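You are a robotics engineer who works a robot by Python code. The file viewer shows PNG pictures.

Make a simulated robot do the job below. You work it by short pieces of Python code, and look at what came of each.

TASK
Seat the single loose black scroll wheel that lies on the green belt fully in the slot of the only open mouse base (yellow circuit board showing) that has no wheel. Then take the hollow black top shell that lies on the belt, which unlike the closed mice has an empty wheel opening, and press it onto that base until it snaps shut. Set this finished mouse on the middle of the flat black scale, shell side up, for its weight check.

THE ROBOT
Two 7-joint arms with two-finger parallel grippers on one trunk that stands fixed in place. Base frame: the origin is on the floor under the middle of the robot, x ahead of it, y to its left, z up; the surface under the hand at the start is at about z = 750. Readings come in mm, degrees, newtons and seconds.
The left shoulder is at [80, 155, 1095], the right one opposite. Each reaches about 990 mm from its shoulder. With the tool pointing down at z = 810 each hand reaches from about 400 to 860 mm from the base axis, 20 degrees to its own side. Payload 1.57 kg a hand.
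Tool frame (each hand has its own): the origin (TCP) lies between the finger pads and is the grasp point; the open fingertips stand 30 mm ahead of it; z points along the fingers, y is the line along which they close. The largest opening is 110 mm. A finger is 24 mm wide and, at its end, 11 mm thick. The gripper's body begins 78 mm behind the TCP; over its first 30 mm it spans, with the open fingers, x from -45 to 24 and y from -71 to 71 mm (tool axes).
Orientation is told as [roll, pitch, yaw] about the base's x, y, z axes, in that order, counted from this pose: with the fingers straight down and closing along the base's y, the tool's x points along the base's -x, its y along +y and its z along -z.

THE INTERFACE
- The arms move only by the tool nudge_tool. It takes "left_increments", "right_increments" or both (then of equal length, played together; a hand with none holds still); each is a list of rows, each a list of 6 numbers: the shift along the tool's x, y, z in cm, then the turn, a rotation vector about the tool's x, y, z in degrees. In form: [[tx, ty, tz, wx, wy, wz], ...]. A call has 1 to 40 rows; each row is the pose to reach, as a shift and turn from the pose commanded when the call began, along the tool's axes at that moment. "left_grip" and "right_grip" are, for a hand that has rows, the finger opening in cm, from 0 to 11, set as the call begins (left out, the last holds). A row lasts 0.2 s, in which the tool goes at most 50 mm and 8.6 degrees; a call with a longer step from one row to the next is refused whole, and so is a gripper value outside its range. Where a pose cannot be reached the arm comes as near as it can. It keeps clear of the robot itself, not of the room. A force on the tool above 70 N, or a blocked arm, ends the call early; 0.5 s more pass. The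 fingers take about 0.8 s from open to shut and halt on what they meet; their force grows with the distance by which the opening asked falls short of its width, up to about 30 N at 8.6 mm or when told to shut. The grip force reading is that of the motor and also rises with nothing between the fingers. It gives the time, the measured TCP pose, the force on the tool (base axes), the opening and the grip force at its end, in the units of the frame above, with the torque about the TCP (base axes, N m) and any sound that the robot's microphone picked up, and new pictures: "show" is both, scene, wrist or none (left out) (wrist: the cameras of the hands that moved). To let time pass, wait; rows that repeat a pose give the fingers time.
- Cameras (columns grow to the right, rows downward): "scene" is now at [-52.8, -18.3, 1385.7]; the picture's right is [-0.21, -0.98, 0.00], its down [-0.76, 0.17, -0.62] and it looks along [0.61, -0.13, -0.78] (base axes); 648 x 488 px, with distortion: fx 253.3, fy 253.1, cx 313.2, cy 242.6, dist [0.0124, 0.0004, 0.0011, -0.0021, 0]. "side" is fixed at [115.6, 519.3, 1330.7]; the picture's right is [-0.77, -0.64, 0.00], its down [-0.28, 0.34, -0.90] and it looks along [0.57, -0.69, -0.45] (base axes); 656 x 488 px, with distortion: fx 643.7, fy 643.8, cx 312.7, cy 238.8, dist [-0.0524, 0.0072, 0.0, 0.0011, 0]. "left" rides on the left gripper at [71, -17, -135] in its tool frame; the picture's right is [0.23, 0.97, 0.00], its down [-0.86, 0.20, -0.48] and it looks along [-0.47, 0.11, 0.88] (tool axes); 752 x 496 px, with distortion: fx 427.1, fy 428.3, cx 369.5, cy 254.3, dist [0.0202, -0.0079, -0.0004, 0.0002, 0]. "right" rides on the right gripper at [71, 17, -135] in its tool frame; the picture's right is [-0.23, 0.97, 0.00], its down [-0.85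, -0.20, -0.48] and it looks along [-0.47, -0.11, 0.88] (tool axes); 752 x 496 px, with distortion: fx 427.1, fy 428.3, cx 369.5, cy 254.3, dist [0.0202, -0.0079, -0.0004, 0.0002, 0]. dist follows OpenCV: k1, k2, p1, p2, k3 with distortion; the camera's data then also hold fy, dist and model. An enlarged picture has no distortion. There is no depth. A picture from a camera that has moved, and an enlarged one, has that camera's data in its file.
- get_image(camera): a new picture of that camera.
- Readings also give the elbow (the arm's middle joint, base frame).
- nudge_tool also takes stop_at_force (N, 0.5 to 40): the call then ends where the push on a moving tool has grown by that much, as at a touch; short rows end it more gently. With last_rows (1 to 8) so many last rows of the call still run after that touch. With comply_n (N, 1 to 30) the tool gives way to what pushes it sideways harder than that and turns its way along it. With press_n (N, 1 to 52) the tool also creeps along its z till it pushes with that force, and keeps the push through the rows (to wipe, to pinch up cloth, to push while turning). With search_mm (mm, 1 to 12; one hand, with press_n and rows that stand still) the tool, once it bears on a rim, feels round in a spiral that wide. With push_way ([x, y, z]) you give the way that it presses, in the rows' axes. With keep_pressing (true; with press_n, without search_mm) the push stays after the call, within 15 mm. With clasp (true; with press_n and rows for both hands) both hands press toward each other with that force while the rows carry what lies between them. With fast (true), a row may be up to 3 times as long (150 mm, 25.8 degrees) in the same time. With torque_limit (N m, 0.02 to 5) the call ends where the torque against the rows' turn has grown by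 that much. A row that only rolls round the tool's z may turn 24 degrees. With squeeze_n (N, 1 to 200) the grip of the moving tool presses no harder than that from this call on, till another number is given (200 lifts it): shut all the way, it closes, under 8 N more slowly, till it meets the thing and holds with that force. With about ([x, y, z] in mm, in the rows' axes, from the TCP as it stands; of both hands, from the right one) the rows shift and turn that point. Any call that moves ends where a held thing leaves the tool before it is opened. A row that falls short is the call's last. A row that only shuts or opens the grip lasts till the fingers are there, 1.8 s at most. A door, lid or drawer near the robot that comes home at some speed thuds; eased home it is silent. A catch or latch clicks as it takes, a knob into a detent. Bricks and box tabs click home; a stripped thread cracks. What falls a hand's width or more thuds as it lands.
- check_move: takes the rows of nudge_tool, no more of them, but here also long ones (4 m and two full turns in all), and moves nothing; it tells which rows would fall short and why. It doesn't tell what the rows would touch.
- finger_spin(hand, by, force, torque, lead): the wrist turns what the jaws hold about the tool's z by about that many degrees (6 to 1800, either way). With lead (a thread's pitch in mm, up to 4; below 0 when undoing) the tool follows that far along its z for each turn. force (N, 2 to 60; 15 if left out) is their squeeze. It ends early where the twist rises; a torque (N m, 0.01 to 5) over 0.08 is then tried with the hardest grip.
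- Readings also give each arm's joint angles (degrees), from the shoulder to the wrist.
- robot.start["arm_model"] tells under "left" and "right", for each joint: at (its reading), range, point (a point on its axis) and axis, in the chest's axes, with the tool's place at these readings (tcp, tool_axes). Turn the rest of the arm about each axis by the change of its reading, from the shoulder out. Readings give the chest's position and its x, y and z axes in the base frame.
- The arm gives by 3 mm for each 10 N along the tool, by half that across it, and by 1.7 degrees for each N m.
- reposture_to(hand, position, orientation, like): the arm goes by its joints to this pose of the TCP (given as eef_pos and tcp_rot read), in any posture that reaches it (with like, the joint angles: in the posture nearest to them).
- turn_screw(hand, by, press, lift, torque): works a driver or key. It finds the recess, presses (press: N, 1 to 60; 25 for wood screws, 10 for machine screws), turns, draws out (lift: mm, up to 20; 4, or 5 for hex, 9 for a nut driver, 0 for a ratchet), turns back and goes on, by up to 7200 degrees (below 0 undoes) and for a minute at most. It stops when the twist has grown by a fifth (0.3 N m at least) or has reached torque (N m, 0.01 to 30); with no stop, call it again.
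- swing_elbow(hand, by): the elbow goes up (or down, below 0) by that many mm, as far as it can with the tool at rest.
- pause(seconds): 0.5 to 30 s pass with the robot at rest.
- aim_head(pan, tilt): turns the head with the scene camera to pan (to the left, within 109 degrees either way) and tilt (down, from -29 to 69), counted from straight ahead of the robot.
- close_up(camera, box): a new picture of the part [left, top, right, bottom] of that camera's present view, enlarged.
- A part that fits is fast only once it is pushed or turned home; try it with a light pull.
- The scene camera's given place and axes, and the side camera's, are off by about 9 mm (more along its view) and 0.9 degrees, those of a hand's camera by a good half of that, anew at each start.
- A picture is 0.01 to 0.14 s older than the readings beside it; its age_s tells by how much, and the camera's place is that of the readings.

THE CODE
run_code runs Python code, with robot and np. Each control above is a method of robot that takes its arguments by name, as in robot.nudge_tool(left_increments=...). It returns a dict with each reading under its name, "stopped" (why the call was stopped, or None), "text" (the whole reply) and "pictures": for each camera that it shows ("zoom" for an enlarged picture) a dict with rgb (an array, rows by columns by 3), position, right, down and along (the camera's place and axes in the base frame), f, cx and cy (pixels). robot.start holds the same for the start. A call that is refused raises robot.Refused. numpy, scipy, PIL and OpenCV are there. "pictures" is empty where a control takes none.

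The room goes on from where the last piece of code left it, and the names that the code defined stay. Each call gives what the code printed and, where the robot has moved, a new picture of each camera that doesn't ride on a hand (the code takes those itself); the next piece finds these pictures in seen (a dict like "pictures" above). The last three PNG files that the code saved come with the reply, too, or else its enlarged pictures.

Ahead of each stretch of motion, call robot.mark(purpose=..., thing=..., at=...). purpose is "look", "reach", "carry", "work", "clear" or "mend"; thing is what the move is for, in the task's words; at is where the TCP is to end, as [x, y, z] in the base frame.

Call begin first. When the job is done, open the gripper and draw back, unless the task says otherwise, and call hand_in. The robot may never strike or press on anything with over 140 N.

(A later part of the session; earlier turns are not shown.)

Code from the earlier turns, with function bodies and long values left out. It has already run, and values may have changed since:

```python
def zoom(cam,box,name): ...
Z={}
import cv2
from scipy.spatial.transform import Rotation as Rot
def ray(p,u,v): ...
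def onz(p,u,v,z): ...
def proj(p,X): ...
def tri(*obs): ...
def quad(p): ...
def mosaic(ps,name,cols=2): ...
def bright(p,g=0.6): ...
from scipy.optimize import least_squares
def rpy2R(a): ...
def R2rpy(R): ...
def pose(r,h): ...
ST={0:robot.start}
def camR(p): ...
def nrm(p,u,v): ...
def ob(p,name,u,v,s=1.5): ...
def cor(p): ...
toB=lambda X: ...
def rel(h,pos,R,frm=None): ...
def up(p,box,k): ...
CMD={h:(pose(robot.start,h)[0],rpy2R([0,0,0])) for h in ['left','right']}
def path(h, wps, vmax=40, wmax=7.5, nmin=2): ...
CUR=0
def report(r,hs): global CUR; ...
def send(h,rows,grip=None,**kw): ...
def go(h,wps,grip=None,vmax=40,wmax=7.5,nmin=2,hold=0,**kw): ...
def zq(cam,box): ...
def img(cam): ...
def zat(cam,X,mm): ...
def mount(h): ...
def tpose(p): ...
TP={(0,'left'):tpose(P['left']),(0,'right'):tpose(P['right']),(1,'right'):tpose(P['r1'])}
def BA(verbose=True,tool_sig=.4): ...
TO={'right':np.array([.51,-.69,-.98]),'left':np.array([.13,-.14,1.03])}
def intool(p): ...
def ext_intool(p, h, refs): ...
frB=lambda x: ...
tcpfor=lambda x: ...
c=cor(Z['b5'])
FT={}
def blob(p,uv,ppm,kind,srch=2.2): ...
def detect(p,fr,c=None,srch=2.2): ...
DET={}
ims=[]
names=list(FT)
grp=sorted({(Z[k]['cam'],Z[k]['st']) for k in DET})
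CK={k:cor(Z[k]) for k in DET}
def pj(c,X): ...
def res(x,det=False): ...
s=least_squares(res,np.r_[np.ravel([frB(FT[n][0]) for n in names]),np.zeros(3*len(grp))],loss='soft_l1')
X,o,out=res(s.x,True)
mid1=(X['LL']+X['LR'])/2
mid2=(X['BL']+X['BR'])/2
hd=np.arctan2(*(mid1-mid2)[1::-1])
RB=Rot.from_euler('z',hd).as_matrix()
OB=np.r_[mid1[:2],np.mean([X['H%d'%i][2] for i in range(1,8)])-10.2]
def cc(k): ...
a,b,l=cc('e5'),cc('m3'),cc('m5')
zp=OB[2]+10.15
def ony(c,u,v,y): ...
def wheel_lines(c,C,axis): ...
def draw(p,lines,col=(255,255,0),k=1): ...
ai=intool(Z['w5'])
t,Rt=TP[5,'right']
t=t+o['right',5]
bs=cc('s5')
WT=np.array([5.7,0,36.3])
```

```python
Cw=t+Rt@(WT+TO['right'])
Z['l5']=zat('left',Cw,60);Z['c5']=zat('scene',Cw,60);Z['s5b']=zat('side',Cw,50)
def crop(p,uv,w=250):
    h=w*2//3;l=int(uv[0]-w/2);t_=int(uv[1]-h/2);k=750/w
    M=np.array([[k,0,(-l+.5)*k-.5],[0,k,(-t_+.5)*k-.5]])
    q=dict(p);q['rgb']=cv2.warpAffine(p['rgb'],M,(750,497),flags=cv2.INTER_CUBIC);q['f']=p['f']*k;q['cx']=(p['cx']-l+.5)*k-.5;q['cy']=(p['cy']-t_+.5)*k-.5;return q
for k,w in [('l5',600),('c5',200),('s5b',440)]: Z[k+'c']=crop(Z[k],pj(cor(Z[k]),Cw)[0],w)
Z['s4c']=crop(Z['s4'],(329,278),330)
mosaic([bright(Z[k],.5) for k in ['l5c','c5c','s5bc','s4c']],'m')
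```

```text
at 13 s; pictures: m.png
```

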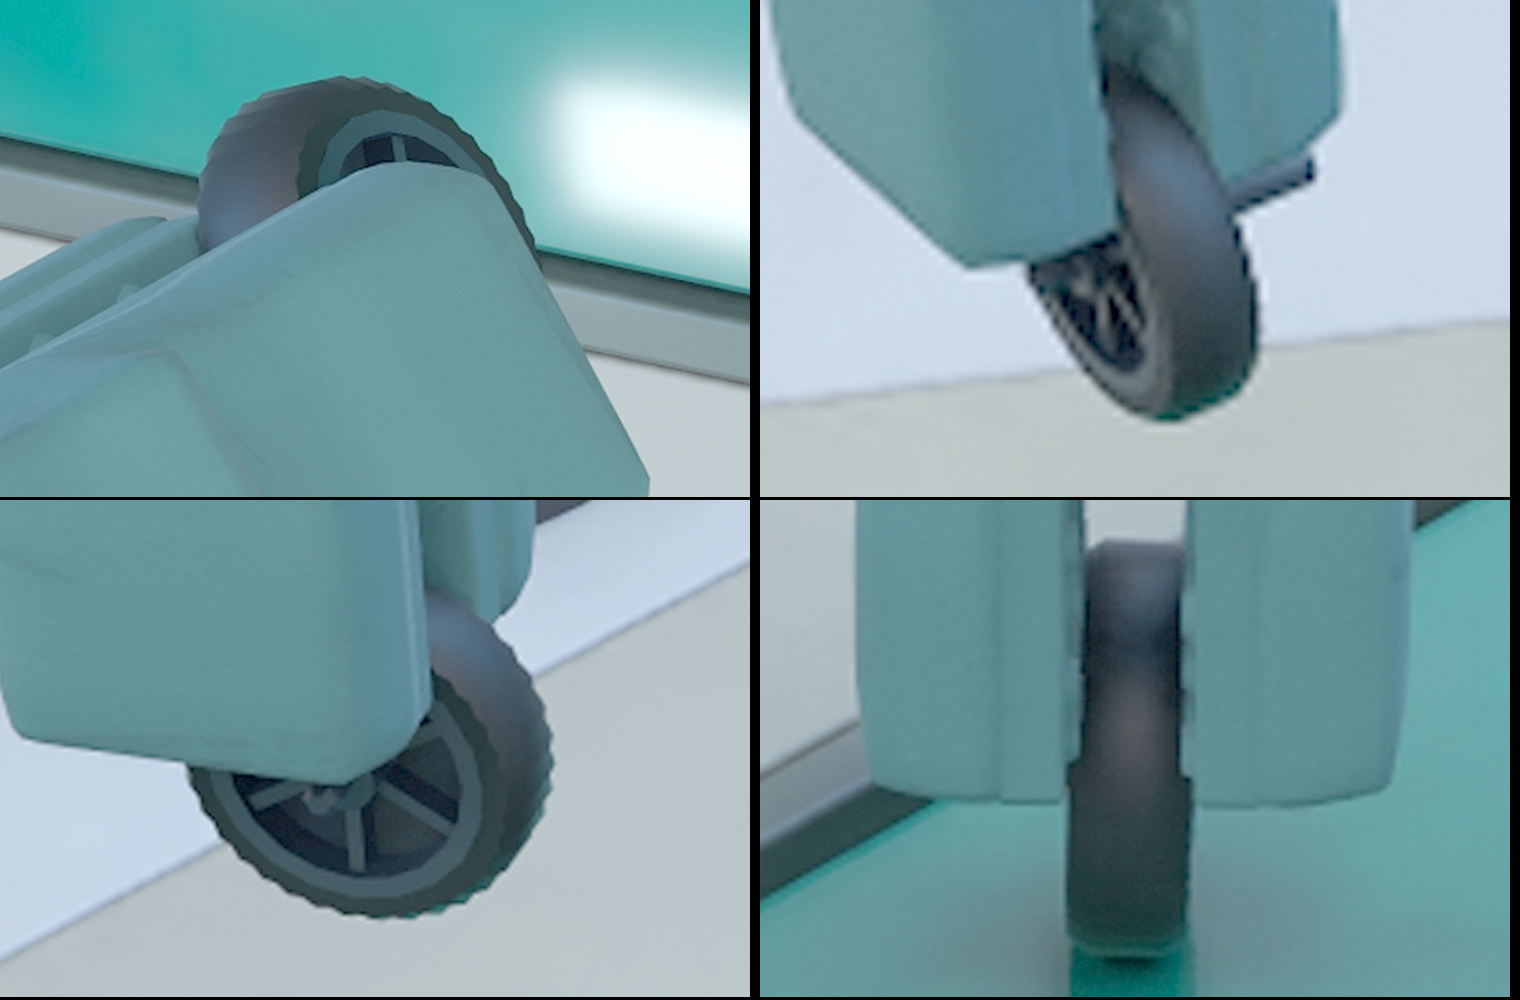

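```python
def ext5(k):
    c=dict(cor(Z[k]));c['position']=Rt.T@(c['position']+o.get((Z[k]['cam'],5),0)-t)-TO['right']
    for a_ in ['right','down','along']: c[a_]=Rt.T@c[a_]
    return c
f4=5.7/2+.75
V=[(intool(Z['w5']),[(292,90),(320,84),(353,78),(377,90),(277,115),(279,150),(284,185),(288,210),(389,125),(402,175),(373,434),(395,430)],1.2,.001,'w5'),
(ext5('l5c'),[(199,215),(204,170),(222,130),(256,99),(300,84),(345,76),(400,85),(447,117),(494,170),(522,220),(540,265)],2,.3,'l5c'),
(ext5('s5bc'),[(190,275),(205,315),(240,360),(290,397),(340,412),(390,418),(440,412),(480,396),(515,365),(540,320),(552,265),(548,220),(528,170),(495,125),(450,96)],2,.3,'s5bc'),
(ext5('c5c'),[(268,275),(305,340),(350,395),(385,417),(420,419),(460,400),(488,375),(498,320),(490,255),(476,200)],3,1.,'c5c'),
(ext_intool(Z['s4c'],'right',[((-11.56,-f4,30),302,302),((-11.56,f4,30),437,304)]),[(345,41),(400,42),(307,330),(306,400),(330,452),(400,453),(428,400),(431,330)],2,.2,'s4c')]
from scipy.spatial import ConvexHull
def tyre(C,axis,R=11.5):
    axis=axis/np.linalg.norm(axis);e1=np.cross(axis,[0,0,1.]);e1/=np.linalg.norm(e1);e2=np.cross(axis,e1);th=np.linspace(0,2*np.pi,181)
    return np.vstack([C+y*axis+r*(np.outer(np.cos(th),e1)+np.outer(np.sin(th),e2)) for y,r in [(-3.35,R-1.1),(-2.05,R),(2.05,R),(3.35,R-1.1)]])
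def hd_(uv,pts):
    E=ConvexHull(uv).equations;return (np.array(pts)@E[:,:2].T+E[:,2]).max(1)
def res(x):
    out=[];axis=np.array([x[3],1,x[4]])
    for i,(c,pts,s_,ps,k) in enumerate(V):
        sh=x[6+2*i]*c['right']+x[7+2*i]*c['down']
        out+=list(hd_(pj(c,tyre(x[:3]+sh,axis,x[5])),pts)/s_)+list(x[6+2*i:8+2*i]/ps)
        if k=='c5c': out+=list((pj(c,x[:3]+sh-13.4*axis)[0]-[551,168])/3)
        if k=='s5bc': out+=list((pj(c,x[:3]+sh+7.4*axis)[0]-[320,314])/4)
    return np.array(out)
s=least_squares(res,np.r_[5.3,0,36,0,0,11.5,np.zeros(10)],loss='soft_l1');print(s.x,np.degrees(s.x[3:5]),s.cost,np.sqrt(np.diag(np.linalg.inv(s.jac.T@s.jac)))[:6])
WT=s.x[:3].copy();WA=np.array([s.x[3],1,s.x[4]])
mosaic([draw(Z[k],wheel_lines(c,WT+s.x[6+2*i]*c['right']+s.x[7+2*i]*c['down'],WA)) for i,(c,_,_,_,k) in enumerate(V[:4])],'m')
```

```text
shift [ 0.09 -1.49 -0.22]
[ 5.37 -0.11 35.64 -0.    0.02 11.45 -0.   -0.    0.16  0.5  -0.14  0.07 -0.43 -0.36 -0.09 -0.01] [-0.18  1.21] 23.90280642162437 [0.07 0.05 0.17 0.01 0.   0.04]
at 13 s; pictures: m.png
```

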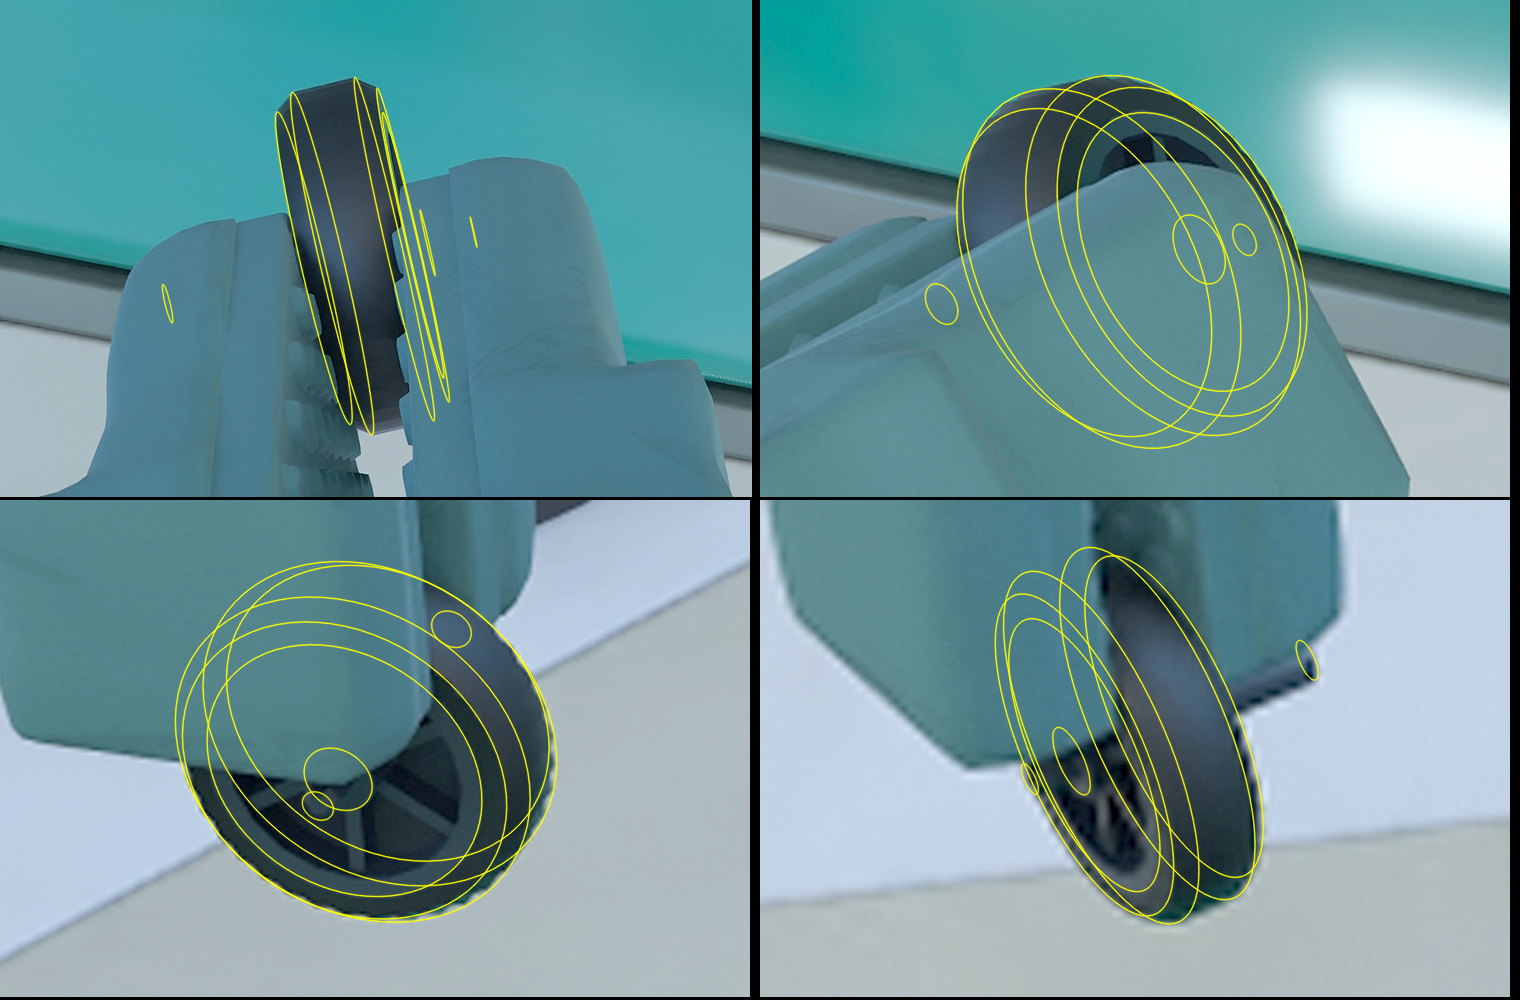

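```python
ori=[0.8,0,18.0];Ri=rpy2R(ori)
tcpfor=lambda x:frB(x)-Ri@(WT+TO['right'])
wps=[(tcpfor([-10.55,-8,48]),ori),(tcpfor([-10.55,-3.2,28]),ori)]
rows=path('right',wps,vmax=30);ck=robot.check_move(right_increments=[[float(x) for x in r_] for r_ in rows]);print(ck['text'],len(rows))
p0,Rr=CMD['right']
for r_ in rows: print(toB(p0+Rr@np.array(r_[:3])*10+Ri@(WT+TO['right'])))
def locate(h='right',views=([-36,0,10],[-66,0,10],[-10,0,10]),mm=72,srch=2.2):
    # pose of the base in the finger frame, from the hand camera
    ps=[zat(h,frB(v),mm) for v in views];t,Rt=tpose(ps[0]);TP[CUR,h]=(t,Rt)
    R_=Rt.T@RB;T_=Rt.T@(OB-t)-TO[h];cs=[intool(p) for p in ps]
    for it in range(2):
        ds=[detect(p,lambda x:T_+R_@x,c,srch if it==0 else 1.2) for p,c in zip(ps,cs)]
        def res(x):
            Rn=R_@Rot.from_rotvec(x[3:],degrees=True).as_matrix();out=[]
            for (d,_),c in zip(ds,cs):
                for n,uv in d.items(): out+=list((pj(c,T_+x[:3]+Rn@FT[n][0])[0]-uv)/.6)
            return np.r_[out,np.degrees((Rt@Rn)[2,:2])/.15]
        s=least_squares(res,np.zeros(6),loss='soft_l1');s=least_squares(res,s.x,loss='cauchy');e=res(s.x)
        T_=T_+s.x[:3];R_=R_@Rot.from_rotvec(s.x[3:],degrees=True).as_matrix()
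    print('n',len(e)//2-1,'med',np.median(np.abs(e)).round(2),'base world',t+Rt@(T_+TO[h]),Rot.from_matrix(Rt@R_).as_euler('xyz',degrees=True),'camtcp',t)
    return T_,R_,[d[1] for d in ds]
def wheelrep():
    T_,R_,ims=locate();w=R_.T@(WT-T_);a=R_.T@WA
    print('wheel',w,'hex tip',w+7.4*a,'at fork',w+a*(-9.2-w[1]));return w,ims
if 'every row' in ck['text']:
    r=send('right',rows+[rows[-1]])
    w,ims=wheelrep();mosaic(ims+[bright(zat('side',frB([-10,0,20]),70))],'m')
```

```text
every row is in reach 7
[ -37.09 -100.14   63.54]
[-29.74 -76.86  62.86]
[-20.94 -47.76  60.51]
[-13.99 -22.9   55.6 ]
[-10.85  -9.65  49.39]
[-10.31  -4.67  37.98]
[-10.55  -3.2   28.  ]
6 right t 15.3 pos [784.9, 67.2, 812.6] rot [0.8, 0.2, 17.8] F [0.0, -0.1, 0.5] T [0.02, -0.01, 0.01] gap 5.7 grip 18.0 cmd [785.29  68.83 814.38] [ 0.8  0.  18. ]
  stopped: None ["right joints allow a turn about the tool's z of: [180.0, -180.0]"]
n 20 med 0.22 base world [788.86  72.41 752.8 ] [-0.06  0.04 17.3 ] camtcp [786.12  67.24 814.92]
wheel [-10.13  -4.5   27.45] hex tip [-10.17   2.9   27.41] at fork [-10.11  -9.2   27.47]
at 15 s; pictures: scene, side, m.png
```

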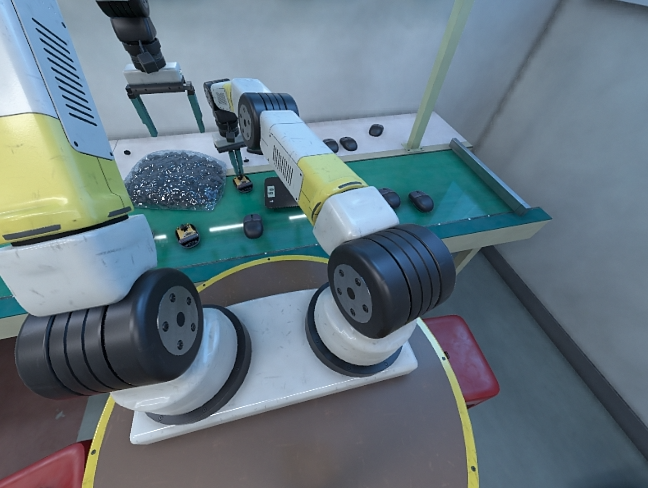

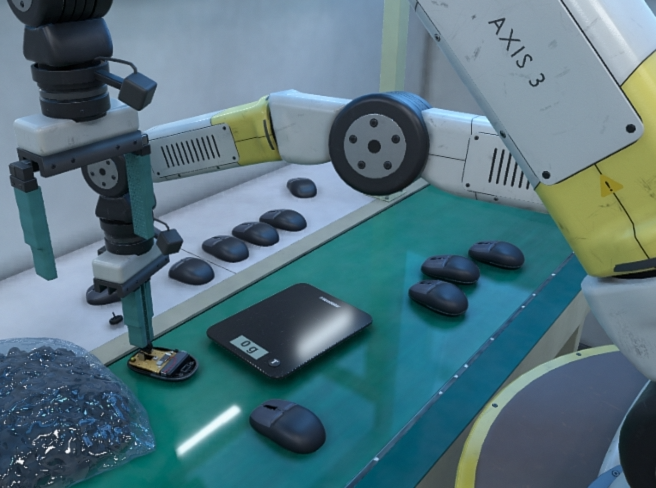

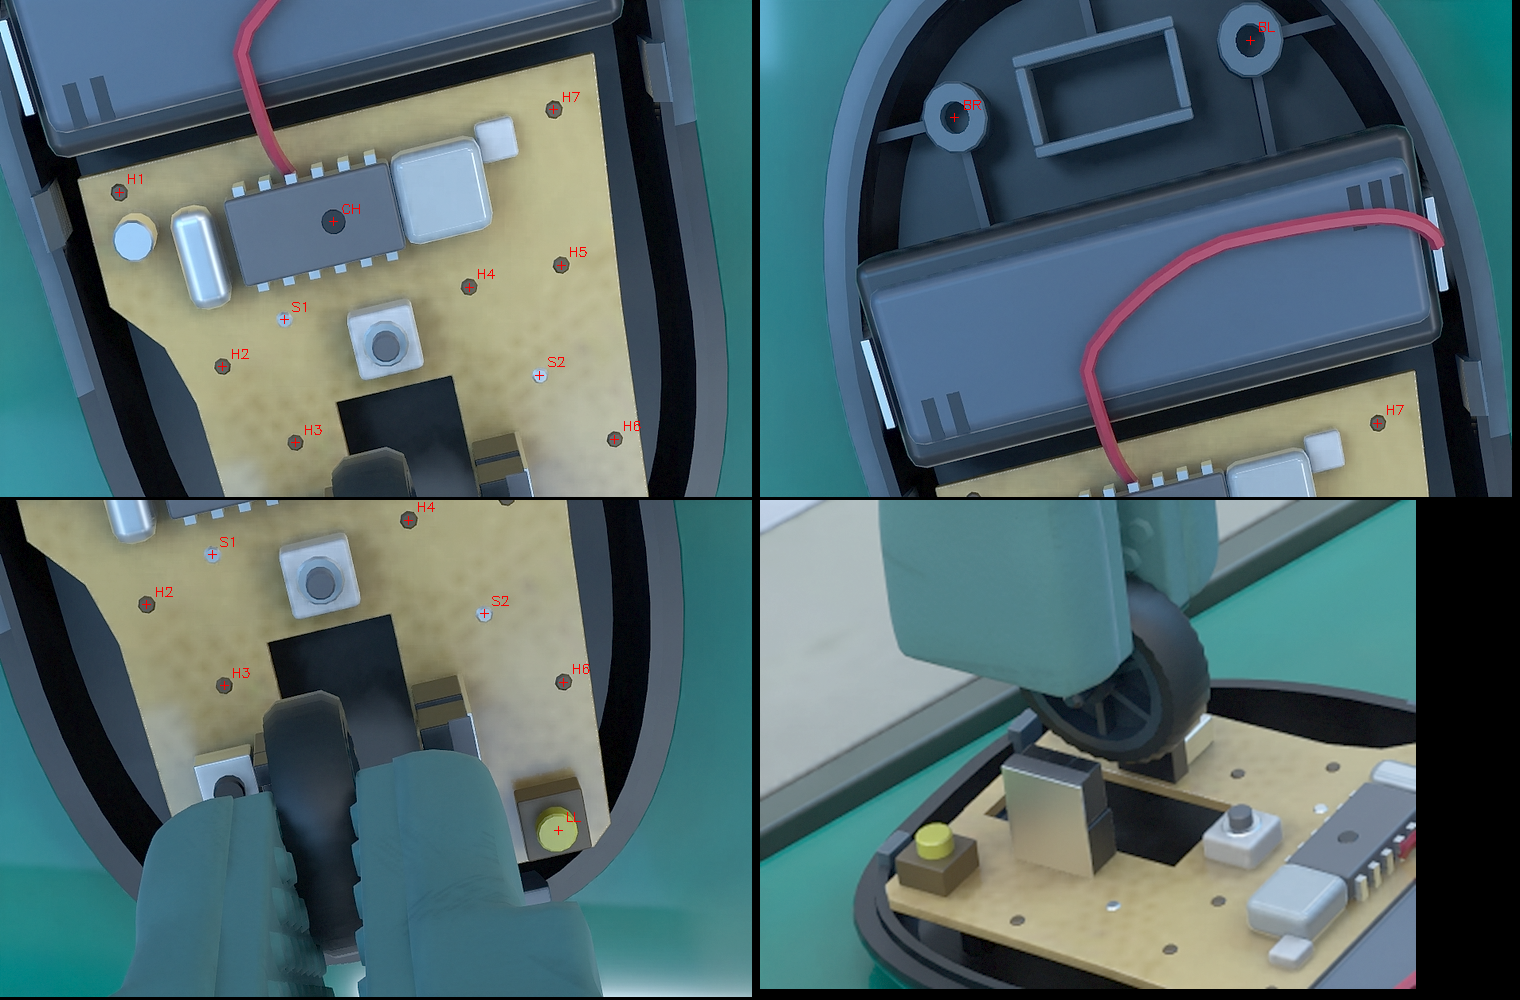

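```python
def sidecheck(w=None,a=None,ctr=(-22,0,16),mm=70):
    p=zat('side',frB(ctr),mm);c=dict(cor(p));c['position']=c['position']+o['side',5];d,_=detect(p,frB,c)
    def f(x,X): return OB+RB@(np.r_[x[:2],0]+Rot.from_euler('z',x[2],degrees=True).as_matrix()@X)
    s=least_squares(lambda x:np.ravel([pj(c,f(x,FT[n][0]))[0]-uv for n,uv in d.items()]),np.zeros(3),loss='cauchy')
    print('side: base shift',s.x,len(d),np.abs(s.fun).max().round(2))
    if w is None: return bright(p),s.x
    return draw(p,wheel_lines(c,f(s.x,w),f(s.x,w+(np.array([0,1.,0]) if a is None else a))-f(s.x,w))[2:7]),s.x
im,sx=sidecheck(w)
mosaic([im,bright(zat('scene',frB([-10,0,20]),70))],'m')
```

```text
side: base shift [-0.02 -0.79 -0.59] 11 0.45
at 15 s; pictures: m.png
```

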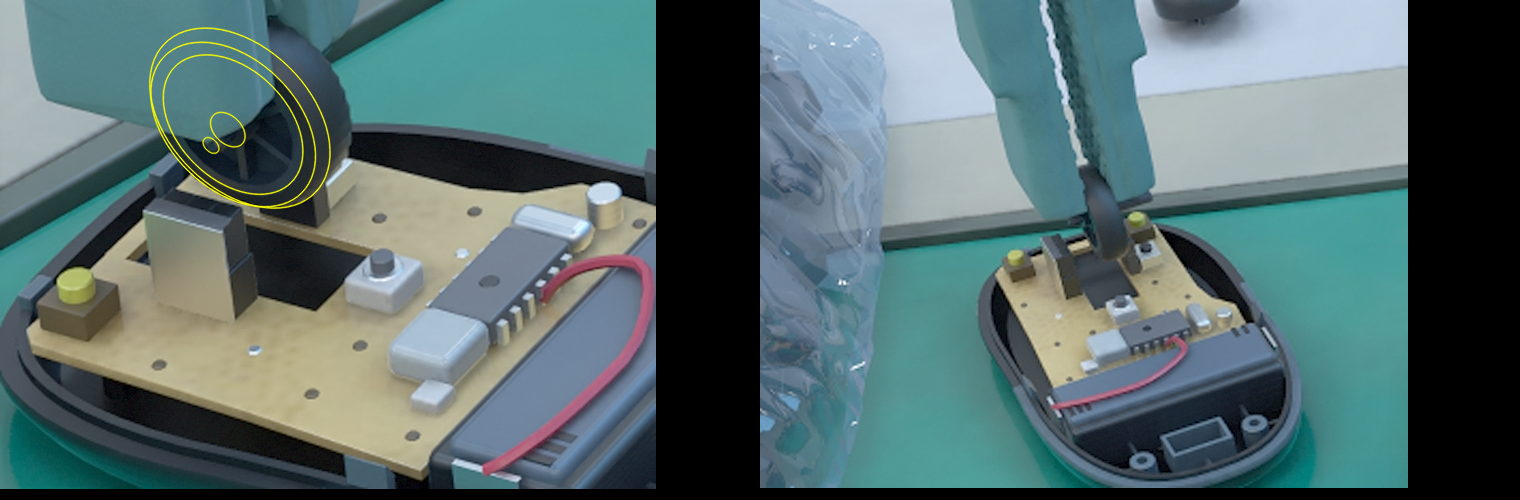

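```python
def updB(sx):
    global OB,RB
    OB=OB+RB@np.r_[sx[:2],0];RB=RB@Rot.from_euler('z',sx[2],degrees=True).as_matrix()
updB(sx)
def stepB(h,ds,hold=2,dyaw=0,**kw):
    # ds: list of shifts (mm) in the mouse base's axes, from the commanded pose
    p0,Rr=CMD[h];Rn=Rot.from_euler('z',dyaw,degrees=True).as_matrix()@Rr
    rows=[rel(h,p0+RB@np.array(d,float),Rn) for d in ds];return send(h,rows+[rows[-1]]*hold,**kw)
r=stepB('right',[[-.2,.6,-1],[-.4,1.1,-2.2],[-.4,1.1,-3.6],[-.4,1.1,-5]],dyaw=-0.4,stop_at_force=4)
w,ims=wheelrep();im,sx=sidecheck(w);mosaic([ims[2],im],'m')
```

```text
7 right t 16.6 pos [785.7, 68.8, 809.1] rot [0.9, 0.1, 17.8] F [-0.3, 0.1, 0.4] T [-0.01, 0.01, -0.01] gap 5.7 grip 18.6 cmd [784.58  69.76 809.38] [ 0.8  0.  17.6]
  stopped: None ["right joints allow a turn about the tool's z of: [180.0, -180.0]"]
n 19 med 0.23 base world [788.37  71.48 750.67] [-0.06  0.06 17.38] camtcp [784.23  68.82 808.58]
wheel [-10.74  -1.65  23.24] hex tip [-10.77   5.75  23.21] at fork [-10.7   -9.2   23.28]
side: base shift [-0.06 -0.02 -0.04] 11 1.14
at 17 s; pictures: scene, side, m.png
```

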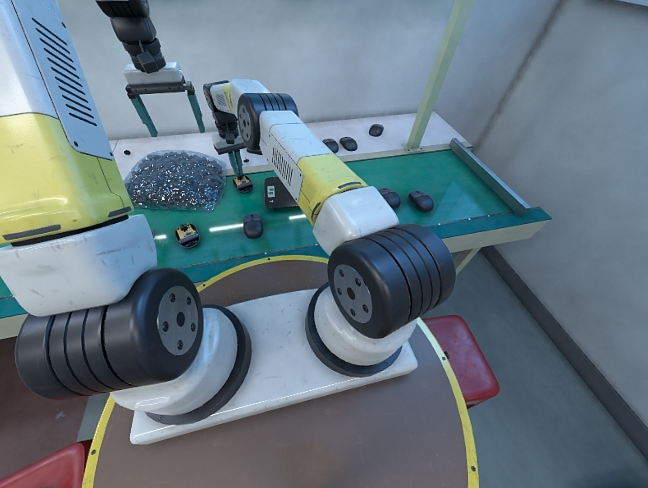

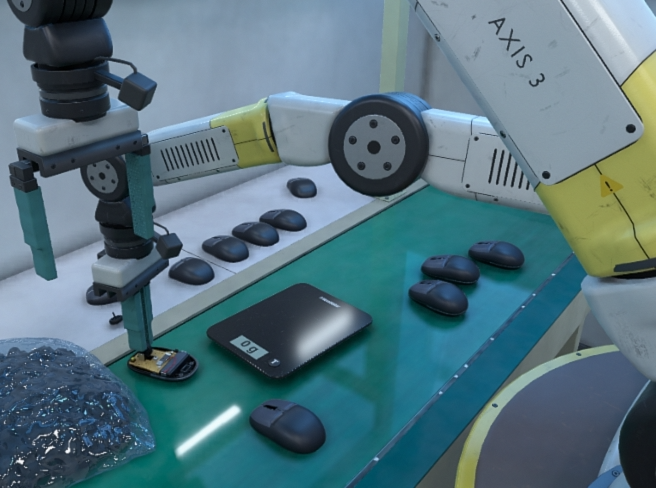

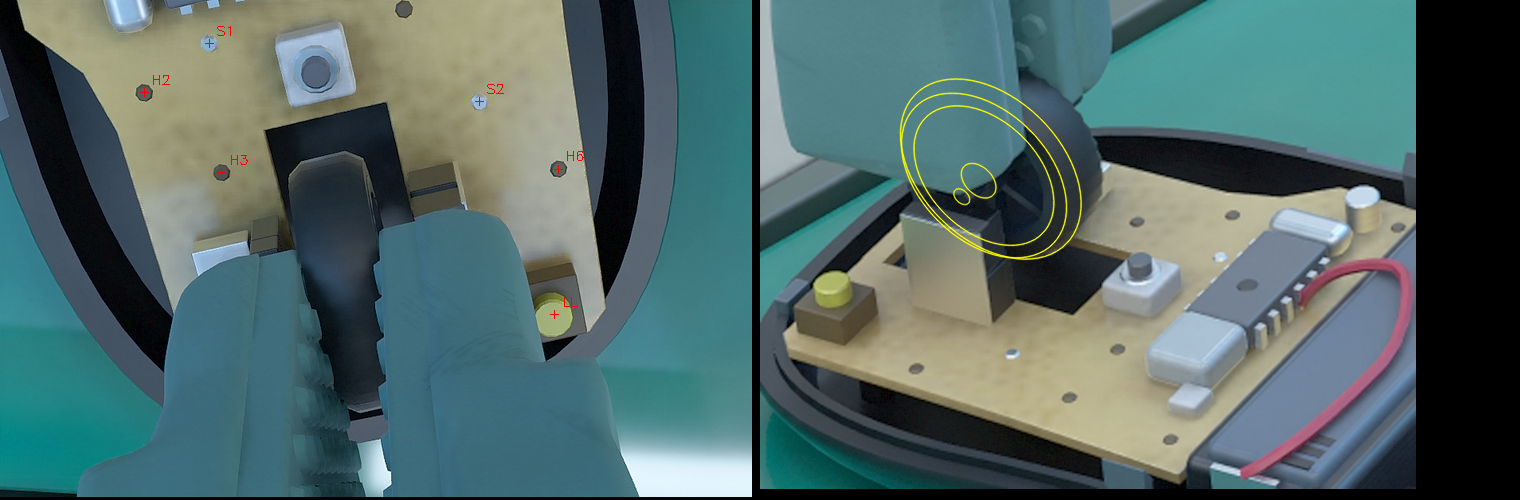

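```python
r=stepB('right',[[.05,-.5,.1],[.1,-1.2,.1],[.15,-1.8,0],[.15,-1.8,-.5],[.15,-1.8,-1.2],[.15,-1.8,-1.9]],stop_at_force=4)
w,ims=wheelrep();im,sx=sidecheck(w);mosaic([ims[2],im],'m')
```

```text
8 right t 18.4 pos [783.7, 67.6, 807.4] rot [0.8, 0.1, 17.8] F [-0.2, -0.4, 0.0] T [-0.01, 0.0, 0.0] gap 5.7 grip 18.6 cmd [785.26  68.09 807.48] [ 0.8  0.  17.6]
  stopped: None ["right joints allow a turn about the tool's z of: [180.0, -180.0]"]
n 20 med 0.18 base world [790.05  71.36 752.75] [-0.07  0.05 17.31] camtcp [785.01  67.6  809.42]
wheel [-11.89  -2.46  22.  ] hex tip [-11.93   4.94  21.96] at fork [-11.86  -9.2   22.03]
side: base shift [ 0.03 -0.13 -0.03] 11 1.09
at 18 s; pictures: scene, side, m.png
```

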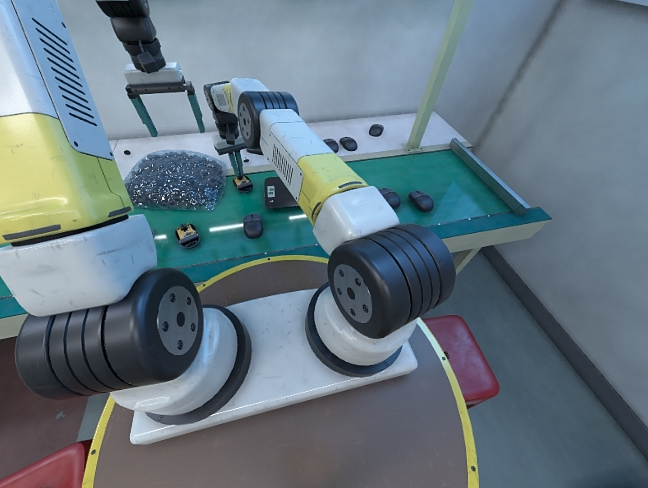

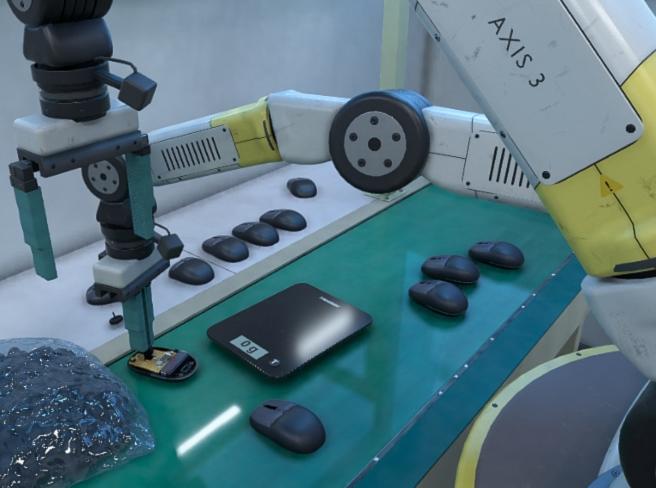

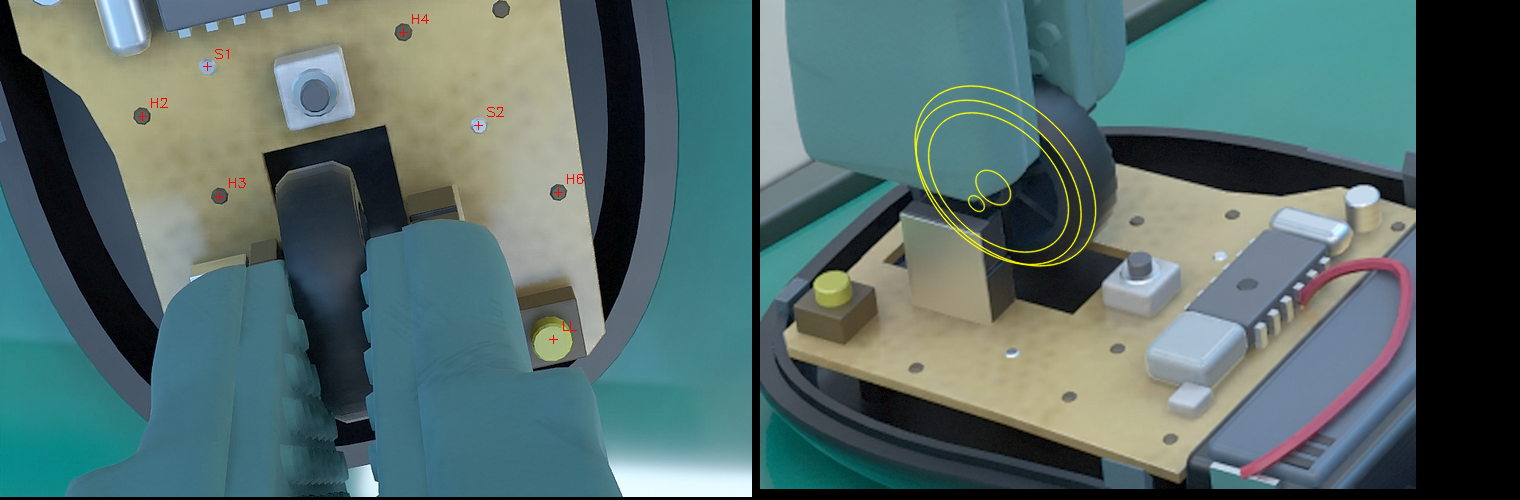

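```python
AM=robot.start['arm_model']
def fk(h,q):
    m=AM[h];pts=np.array(m['point'],float);axs=np.array(m['axis'],float);tcp=np.array(m['tcp'],float);Rm=np.array(m['tool_axes'],float).T
    for i in range(7):
        Rr=Rot.from_rotvec(axs[i]/np.linalg.norm(axs[i])*(q[i]-m['at'][i]),degrees=True).as_matrix()
        tcp=pts[i]+Rr@(tcp-pts[i]);Rm=Rr@Rm
        for j in range(i+1,7): pts[j]=pts[i]+Rr@(pts[j]-pts[i]);axs[j]=Rr@axs[j]
    tip=tcp+Rm@WT
    J=np.array([np.cross(axs[i],tip-pts[i]) for i in range(7)]).T*np.pi/180
    return tcp,Rm,J
for k in range(0,9):
    r=ST[k];q=r['right_joint angles'];tcp,Rm,J=fk('right',q)
    print(k,q,r['right_elbow'],r['chest position'],r['chest axes'][2],np.array(r['right_eef_pos'])-(np.array(r['chest position'])+np.array(r['chest axes']).T@tcp), r['left_eef_pos'])
print((RB.T@J*0.1))
```

```text
0 [10.3, 31.9, -1.6, 80.4, -8.9, 65.9, -8.2] [315.1, -246.4, 1395.4] [84.7, -0.6, 1093.9] [0.0038, -0.0003, 1.0] [ 3.01  0.55 -0.47] [669.2, 182.5, 1042.0]
1 [18.4, 71.7, 20.7, 40.8, -30.8, 69.4, -129.4] [449.2, -277.0, 1164.4] [85.2, -0.6, 1093.8] [0.0042, -0.0003, 1.0] [ 4.03  1.2  -1.92] [669.4, 182.3, 1042.3]
2 [18.5, 75.5, 20.3, 38.1, -31.0, 67.9, -130.2] [452.6, -272.3, 1137.1] [84.7, -0.3, 1095.4] [0.0043, -0.0004, 1.0] [ 2.6  -0.03 -4.87] [669.4, 182.3, 1042.3]
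3 [18.5, 74.8, 20.3, 39.1, -31.0, 67.6, -129.9] [450.8, -274.6, 1144.5] [84.7, -0.3, 1095.4] [0.0042, -0.0004, 1.0] [ 3.65 -0.82 -5.22] [669.4, 182.4, 1042.3]
4 [18.5, 75.1, 20.2, 38.5, -30.9, 67.8, -129.7] [455.9, -273.1, 1142.1] [84.6, -0.3, 1095.4] [0.0042, -0.0004, 1.0] [ 2.62  0.99 -3.67] [669.4, 182.3, 1042.2]
5 [-8.0, 70.2, 2.5, 45.0, -12.5, 66.6, -11.2] [461.6, -115.0, 1200.2] [84.6, 0.9, 1095.0] [0.0043, 0.0003, 1.0] [ 2.81 -0.66 -4.79] [668.5, 183.1, 1042.2]
6 [-16.2, 82.4, 1.8, 27.7, -10.2, 72.7, 2.0] [458.2, -45.2, 1124.7] [84.5, 1.1, 1095.0] [0.0042, 0.0006, 1.0] [ 2.21 -0.51 -4.11] [668.5, 183.2, 1042.2]
7 [-16.3, 82.5, 1.8, 28.3, -10.2, 72.0, 2.2] [459.0, -48.3, 1125.7] [84.5, 1.2, 1095.0] [0.0042, 0.0006, 1.0] [ 4.34 -0.97 -3.01] [668.5, 183.3, 1042.2]
8 [-16.2, 82.1, 1.8, 29.4, -10.3, 71.3, 2.3] [459.1, -47.0, 1129.2] [84.5, 1.2, 1095.0] [0.0042, 0.0006, 1.0] [ 3.1  -0.82 -3.13] [668.5, 183.3, 1042.2]
[[-0.08 -0.55  0.02 -0.61 -0.02 -0.49 -0.  ]
 [-1.23  0.2   0.78  0.11  0.46 -0.02  0.01]
 [-0.19 -1.26  0.06 -0.58  0.01  0.01  0.  ]]
at 18 s; pictures: none, as the robot has not moved
```

```python
r=stepB('right',[[.5,-.3,0],[1.0,-.6,-.2],[1.3,-.7,-.5],[1.3,-.7,-.9]],stop_at_force=4)
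w,ims=wheelrep();im,sx=sidecheck(w);mosaic([ims[2],im],'m');print(r['right_joint angles'])
```

```text
9 right t 19.8 pos [784.5, 68.2, 807.3] rot [0.8, 0.1, 17.8] F [-0.3, -0.1, -0.5] T [-0.01, 0.0, -0.01] gap 5.7 grip 18.9 cmd [786.71  67.81 806.58] [ 0.8  0.  17.6]
  stopped: None ["right joints allow a turn about the tool's z of: [170.0, -180.0]"]
n 20 med 0.25 base world [788.22  72.51 751.4 ] [-0.07  0.09 17.31] camtcp [784.72  68.96 807.36]
wheel [-10.42  -2.74  21.29] hex tip [-10.46   4.66  21.24] at fork [-10.39  -9.2   21.32]
side: base shift [ 0.03 -0.14 -0.05] 11 1.24
[-16.2, 82.9, 1.8, 27.8, -10.2, 72.1, 2.1]
at 20 s; pictures: scene, side, m.png
```

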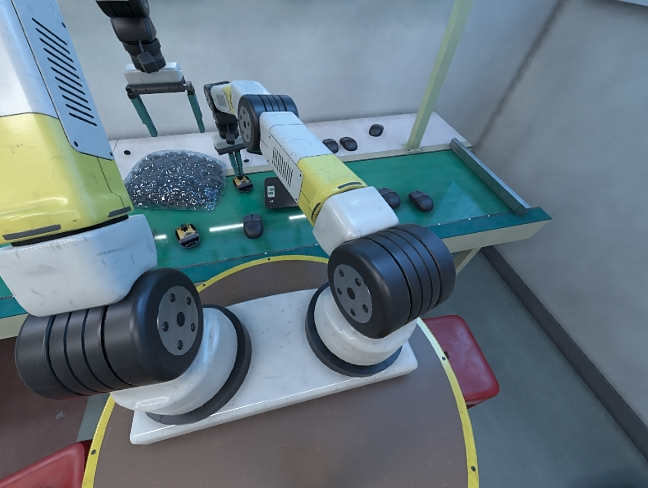

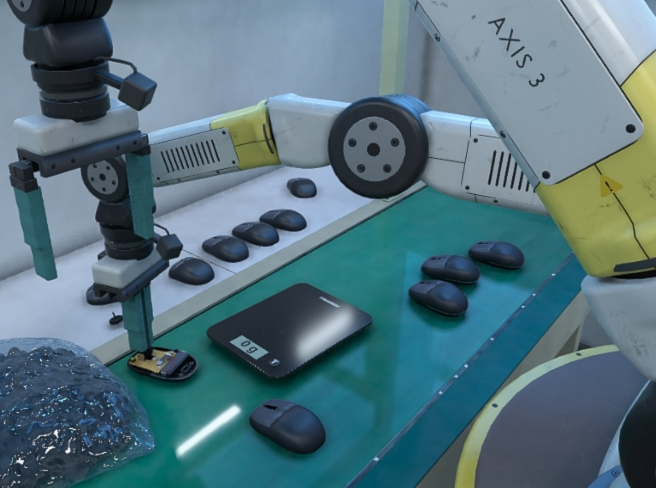

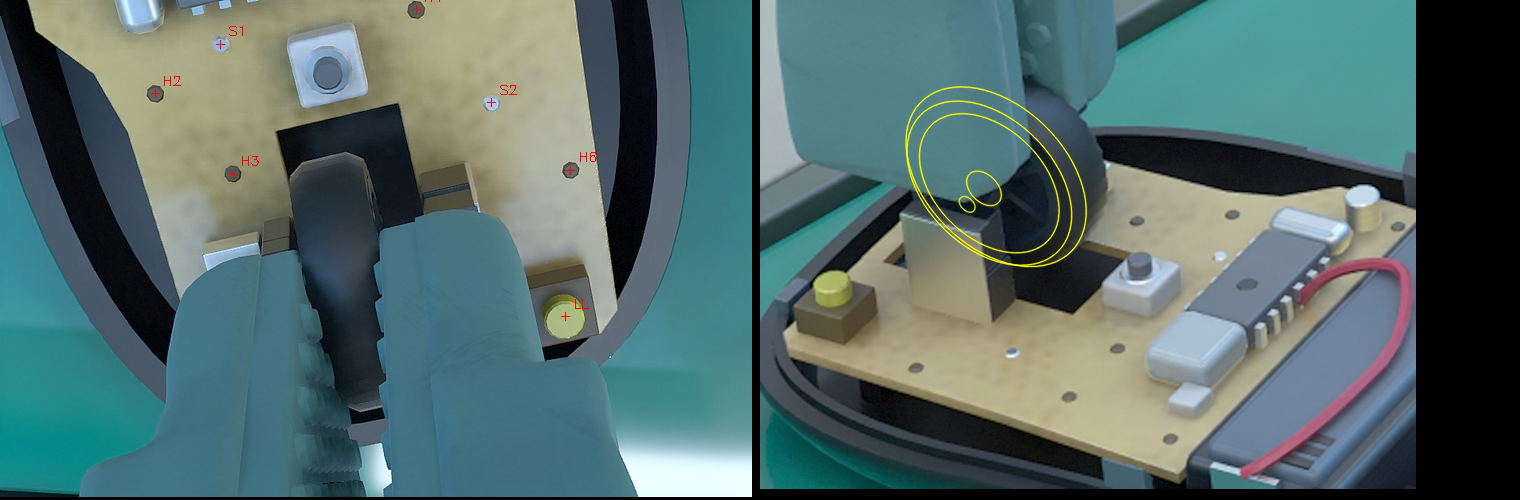

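```python
r=stepB('right',[[0,-.15,-.6],[0,-.3,-1.4],[0,-.3,-2.2],[0,-.3,-3.0],[0,-.3,-3.6]],stop_at_force=4)
w,ims=wheelrep();im,sx=sidecheck(w);print(r['right_joint angles'])
def wheelcheck(k='wc'):
    t,Rt=TP[CUR,'right'];p=zat('right',t+Rt@(WT+[5,0,0]),50);return draw(p,wheel_lines(intool(p),WT,WA)[1:3])
mosaic([ims[2],im,wheelcheck(),bright(zat('scene',frB([-10,0,20]),70))],'m')
```

```text
10 right t 21.4 pos [784.6, 67.8, 804.4] rot [0.8, 0.1, 17.8] F [0.7, -0.1, 1.7] T [-0.02, 0.0, 0.03] gap 5.7 grip 18.6 cmd [786.8   67.52 802.98] [ 0.8  0.  17.6]
  stopped: None ["right joints allow a turn about the tool's z of: [180.0, -180.0]"]
n 20 med 0.22 base world [789.33  72.01 751.63] [-0.05  0.04 17.16] camtcp [785.07  68.23 803.85]
wheel [-11.08  -2.75  17.54] hex tip [-11.13   4.66  17.49] at fork [-11.04  -9.2   17.58]
side: base shift [-0.29 -0.13 -0.08] 11 1.22
[-16.2, 82.8, 1.7, 28.7, -10.3, 71.3, 2.2]
at 21 s; pictures: scene, side, m.png
```

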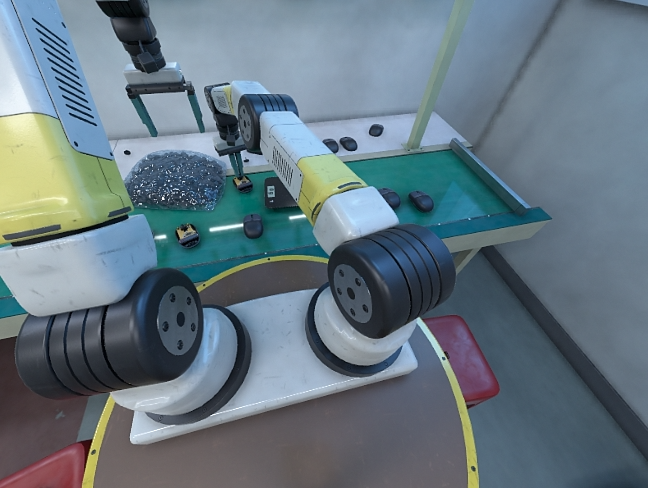

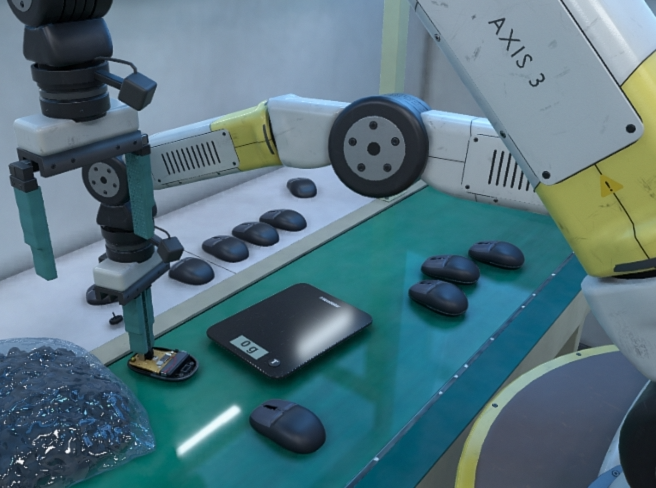

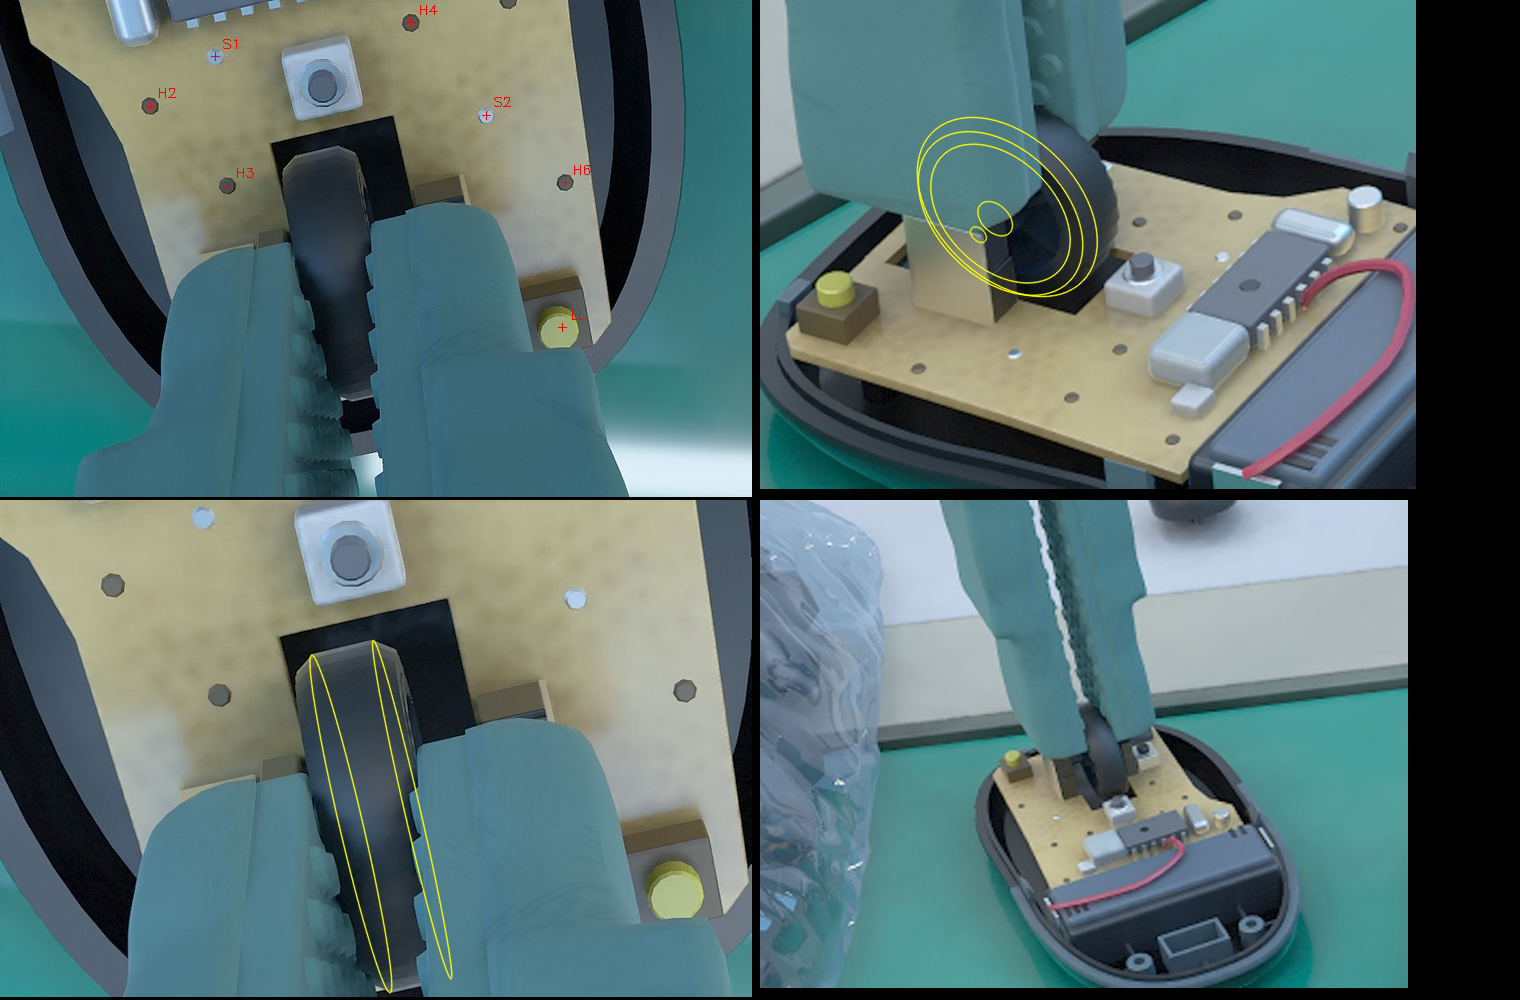

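```python
updB(sx)
robot.mark(purpose='work',thing='scroll wheel into the encoder in the slot of the base',at=(CMD['right'][0]+RB@np.array([.45,3.2,.4])).tolist())
r=stepB('right',[[.25,0,.3],[.45,.2,.4],[.45,.7,.4],[.45,1.3,.4],[.45,1.9,.4],[.45,2.5,.4],[.45,3.1,.4]],stop_at_force=5)
w,ims=wheelrep();im,sx=sidecheck(w);print(r['right_joint angles'])
mosaic([ims[2],im,wheelcheck(),bright(zat('scene',frB([-10,0,20]),70))],'m')
```

```text
11 right t 23.4 pos [786.5, 70.0, 802.7] rot [0.8, 0.1, 17.8] F [-0.8, 0.3, 0.5] T [0.01, 0.01, -0.03] gap 5.7 grip 18.8 cmd [786.3   70.61 803.38] [ 0.8  0.  17.6]
  stopped: None ["right joints allow a turn about the tool's z of: [170.0, -180.0]"]
n 19 med 0.17 base world [789.84  72.92 750.16] [-0.05  0.05 18.07] camtcp [786.19  70.2  802.45]
wheel [-10.26  -1.74  17.63] hex tip [-10.19   5.66  17.58] at fork [-10.34  -9.2   17.67]
side: base shift [1.38 0.86 0.93] 11 0.76
[-16.3, 84.0, 1.8, 26.0, -10.2, 72.8, 2.0]
at 23 s; pictures: scene, side, m.png
```

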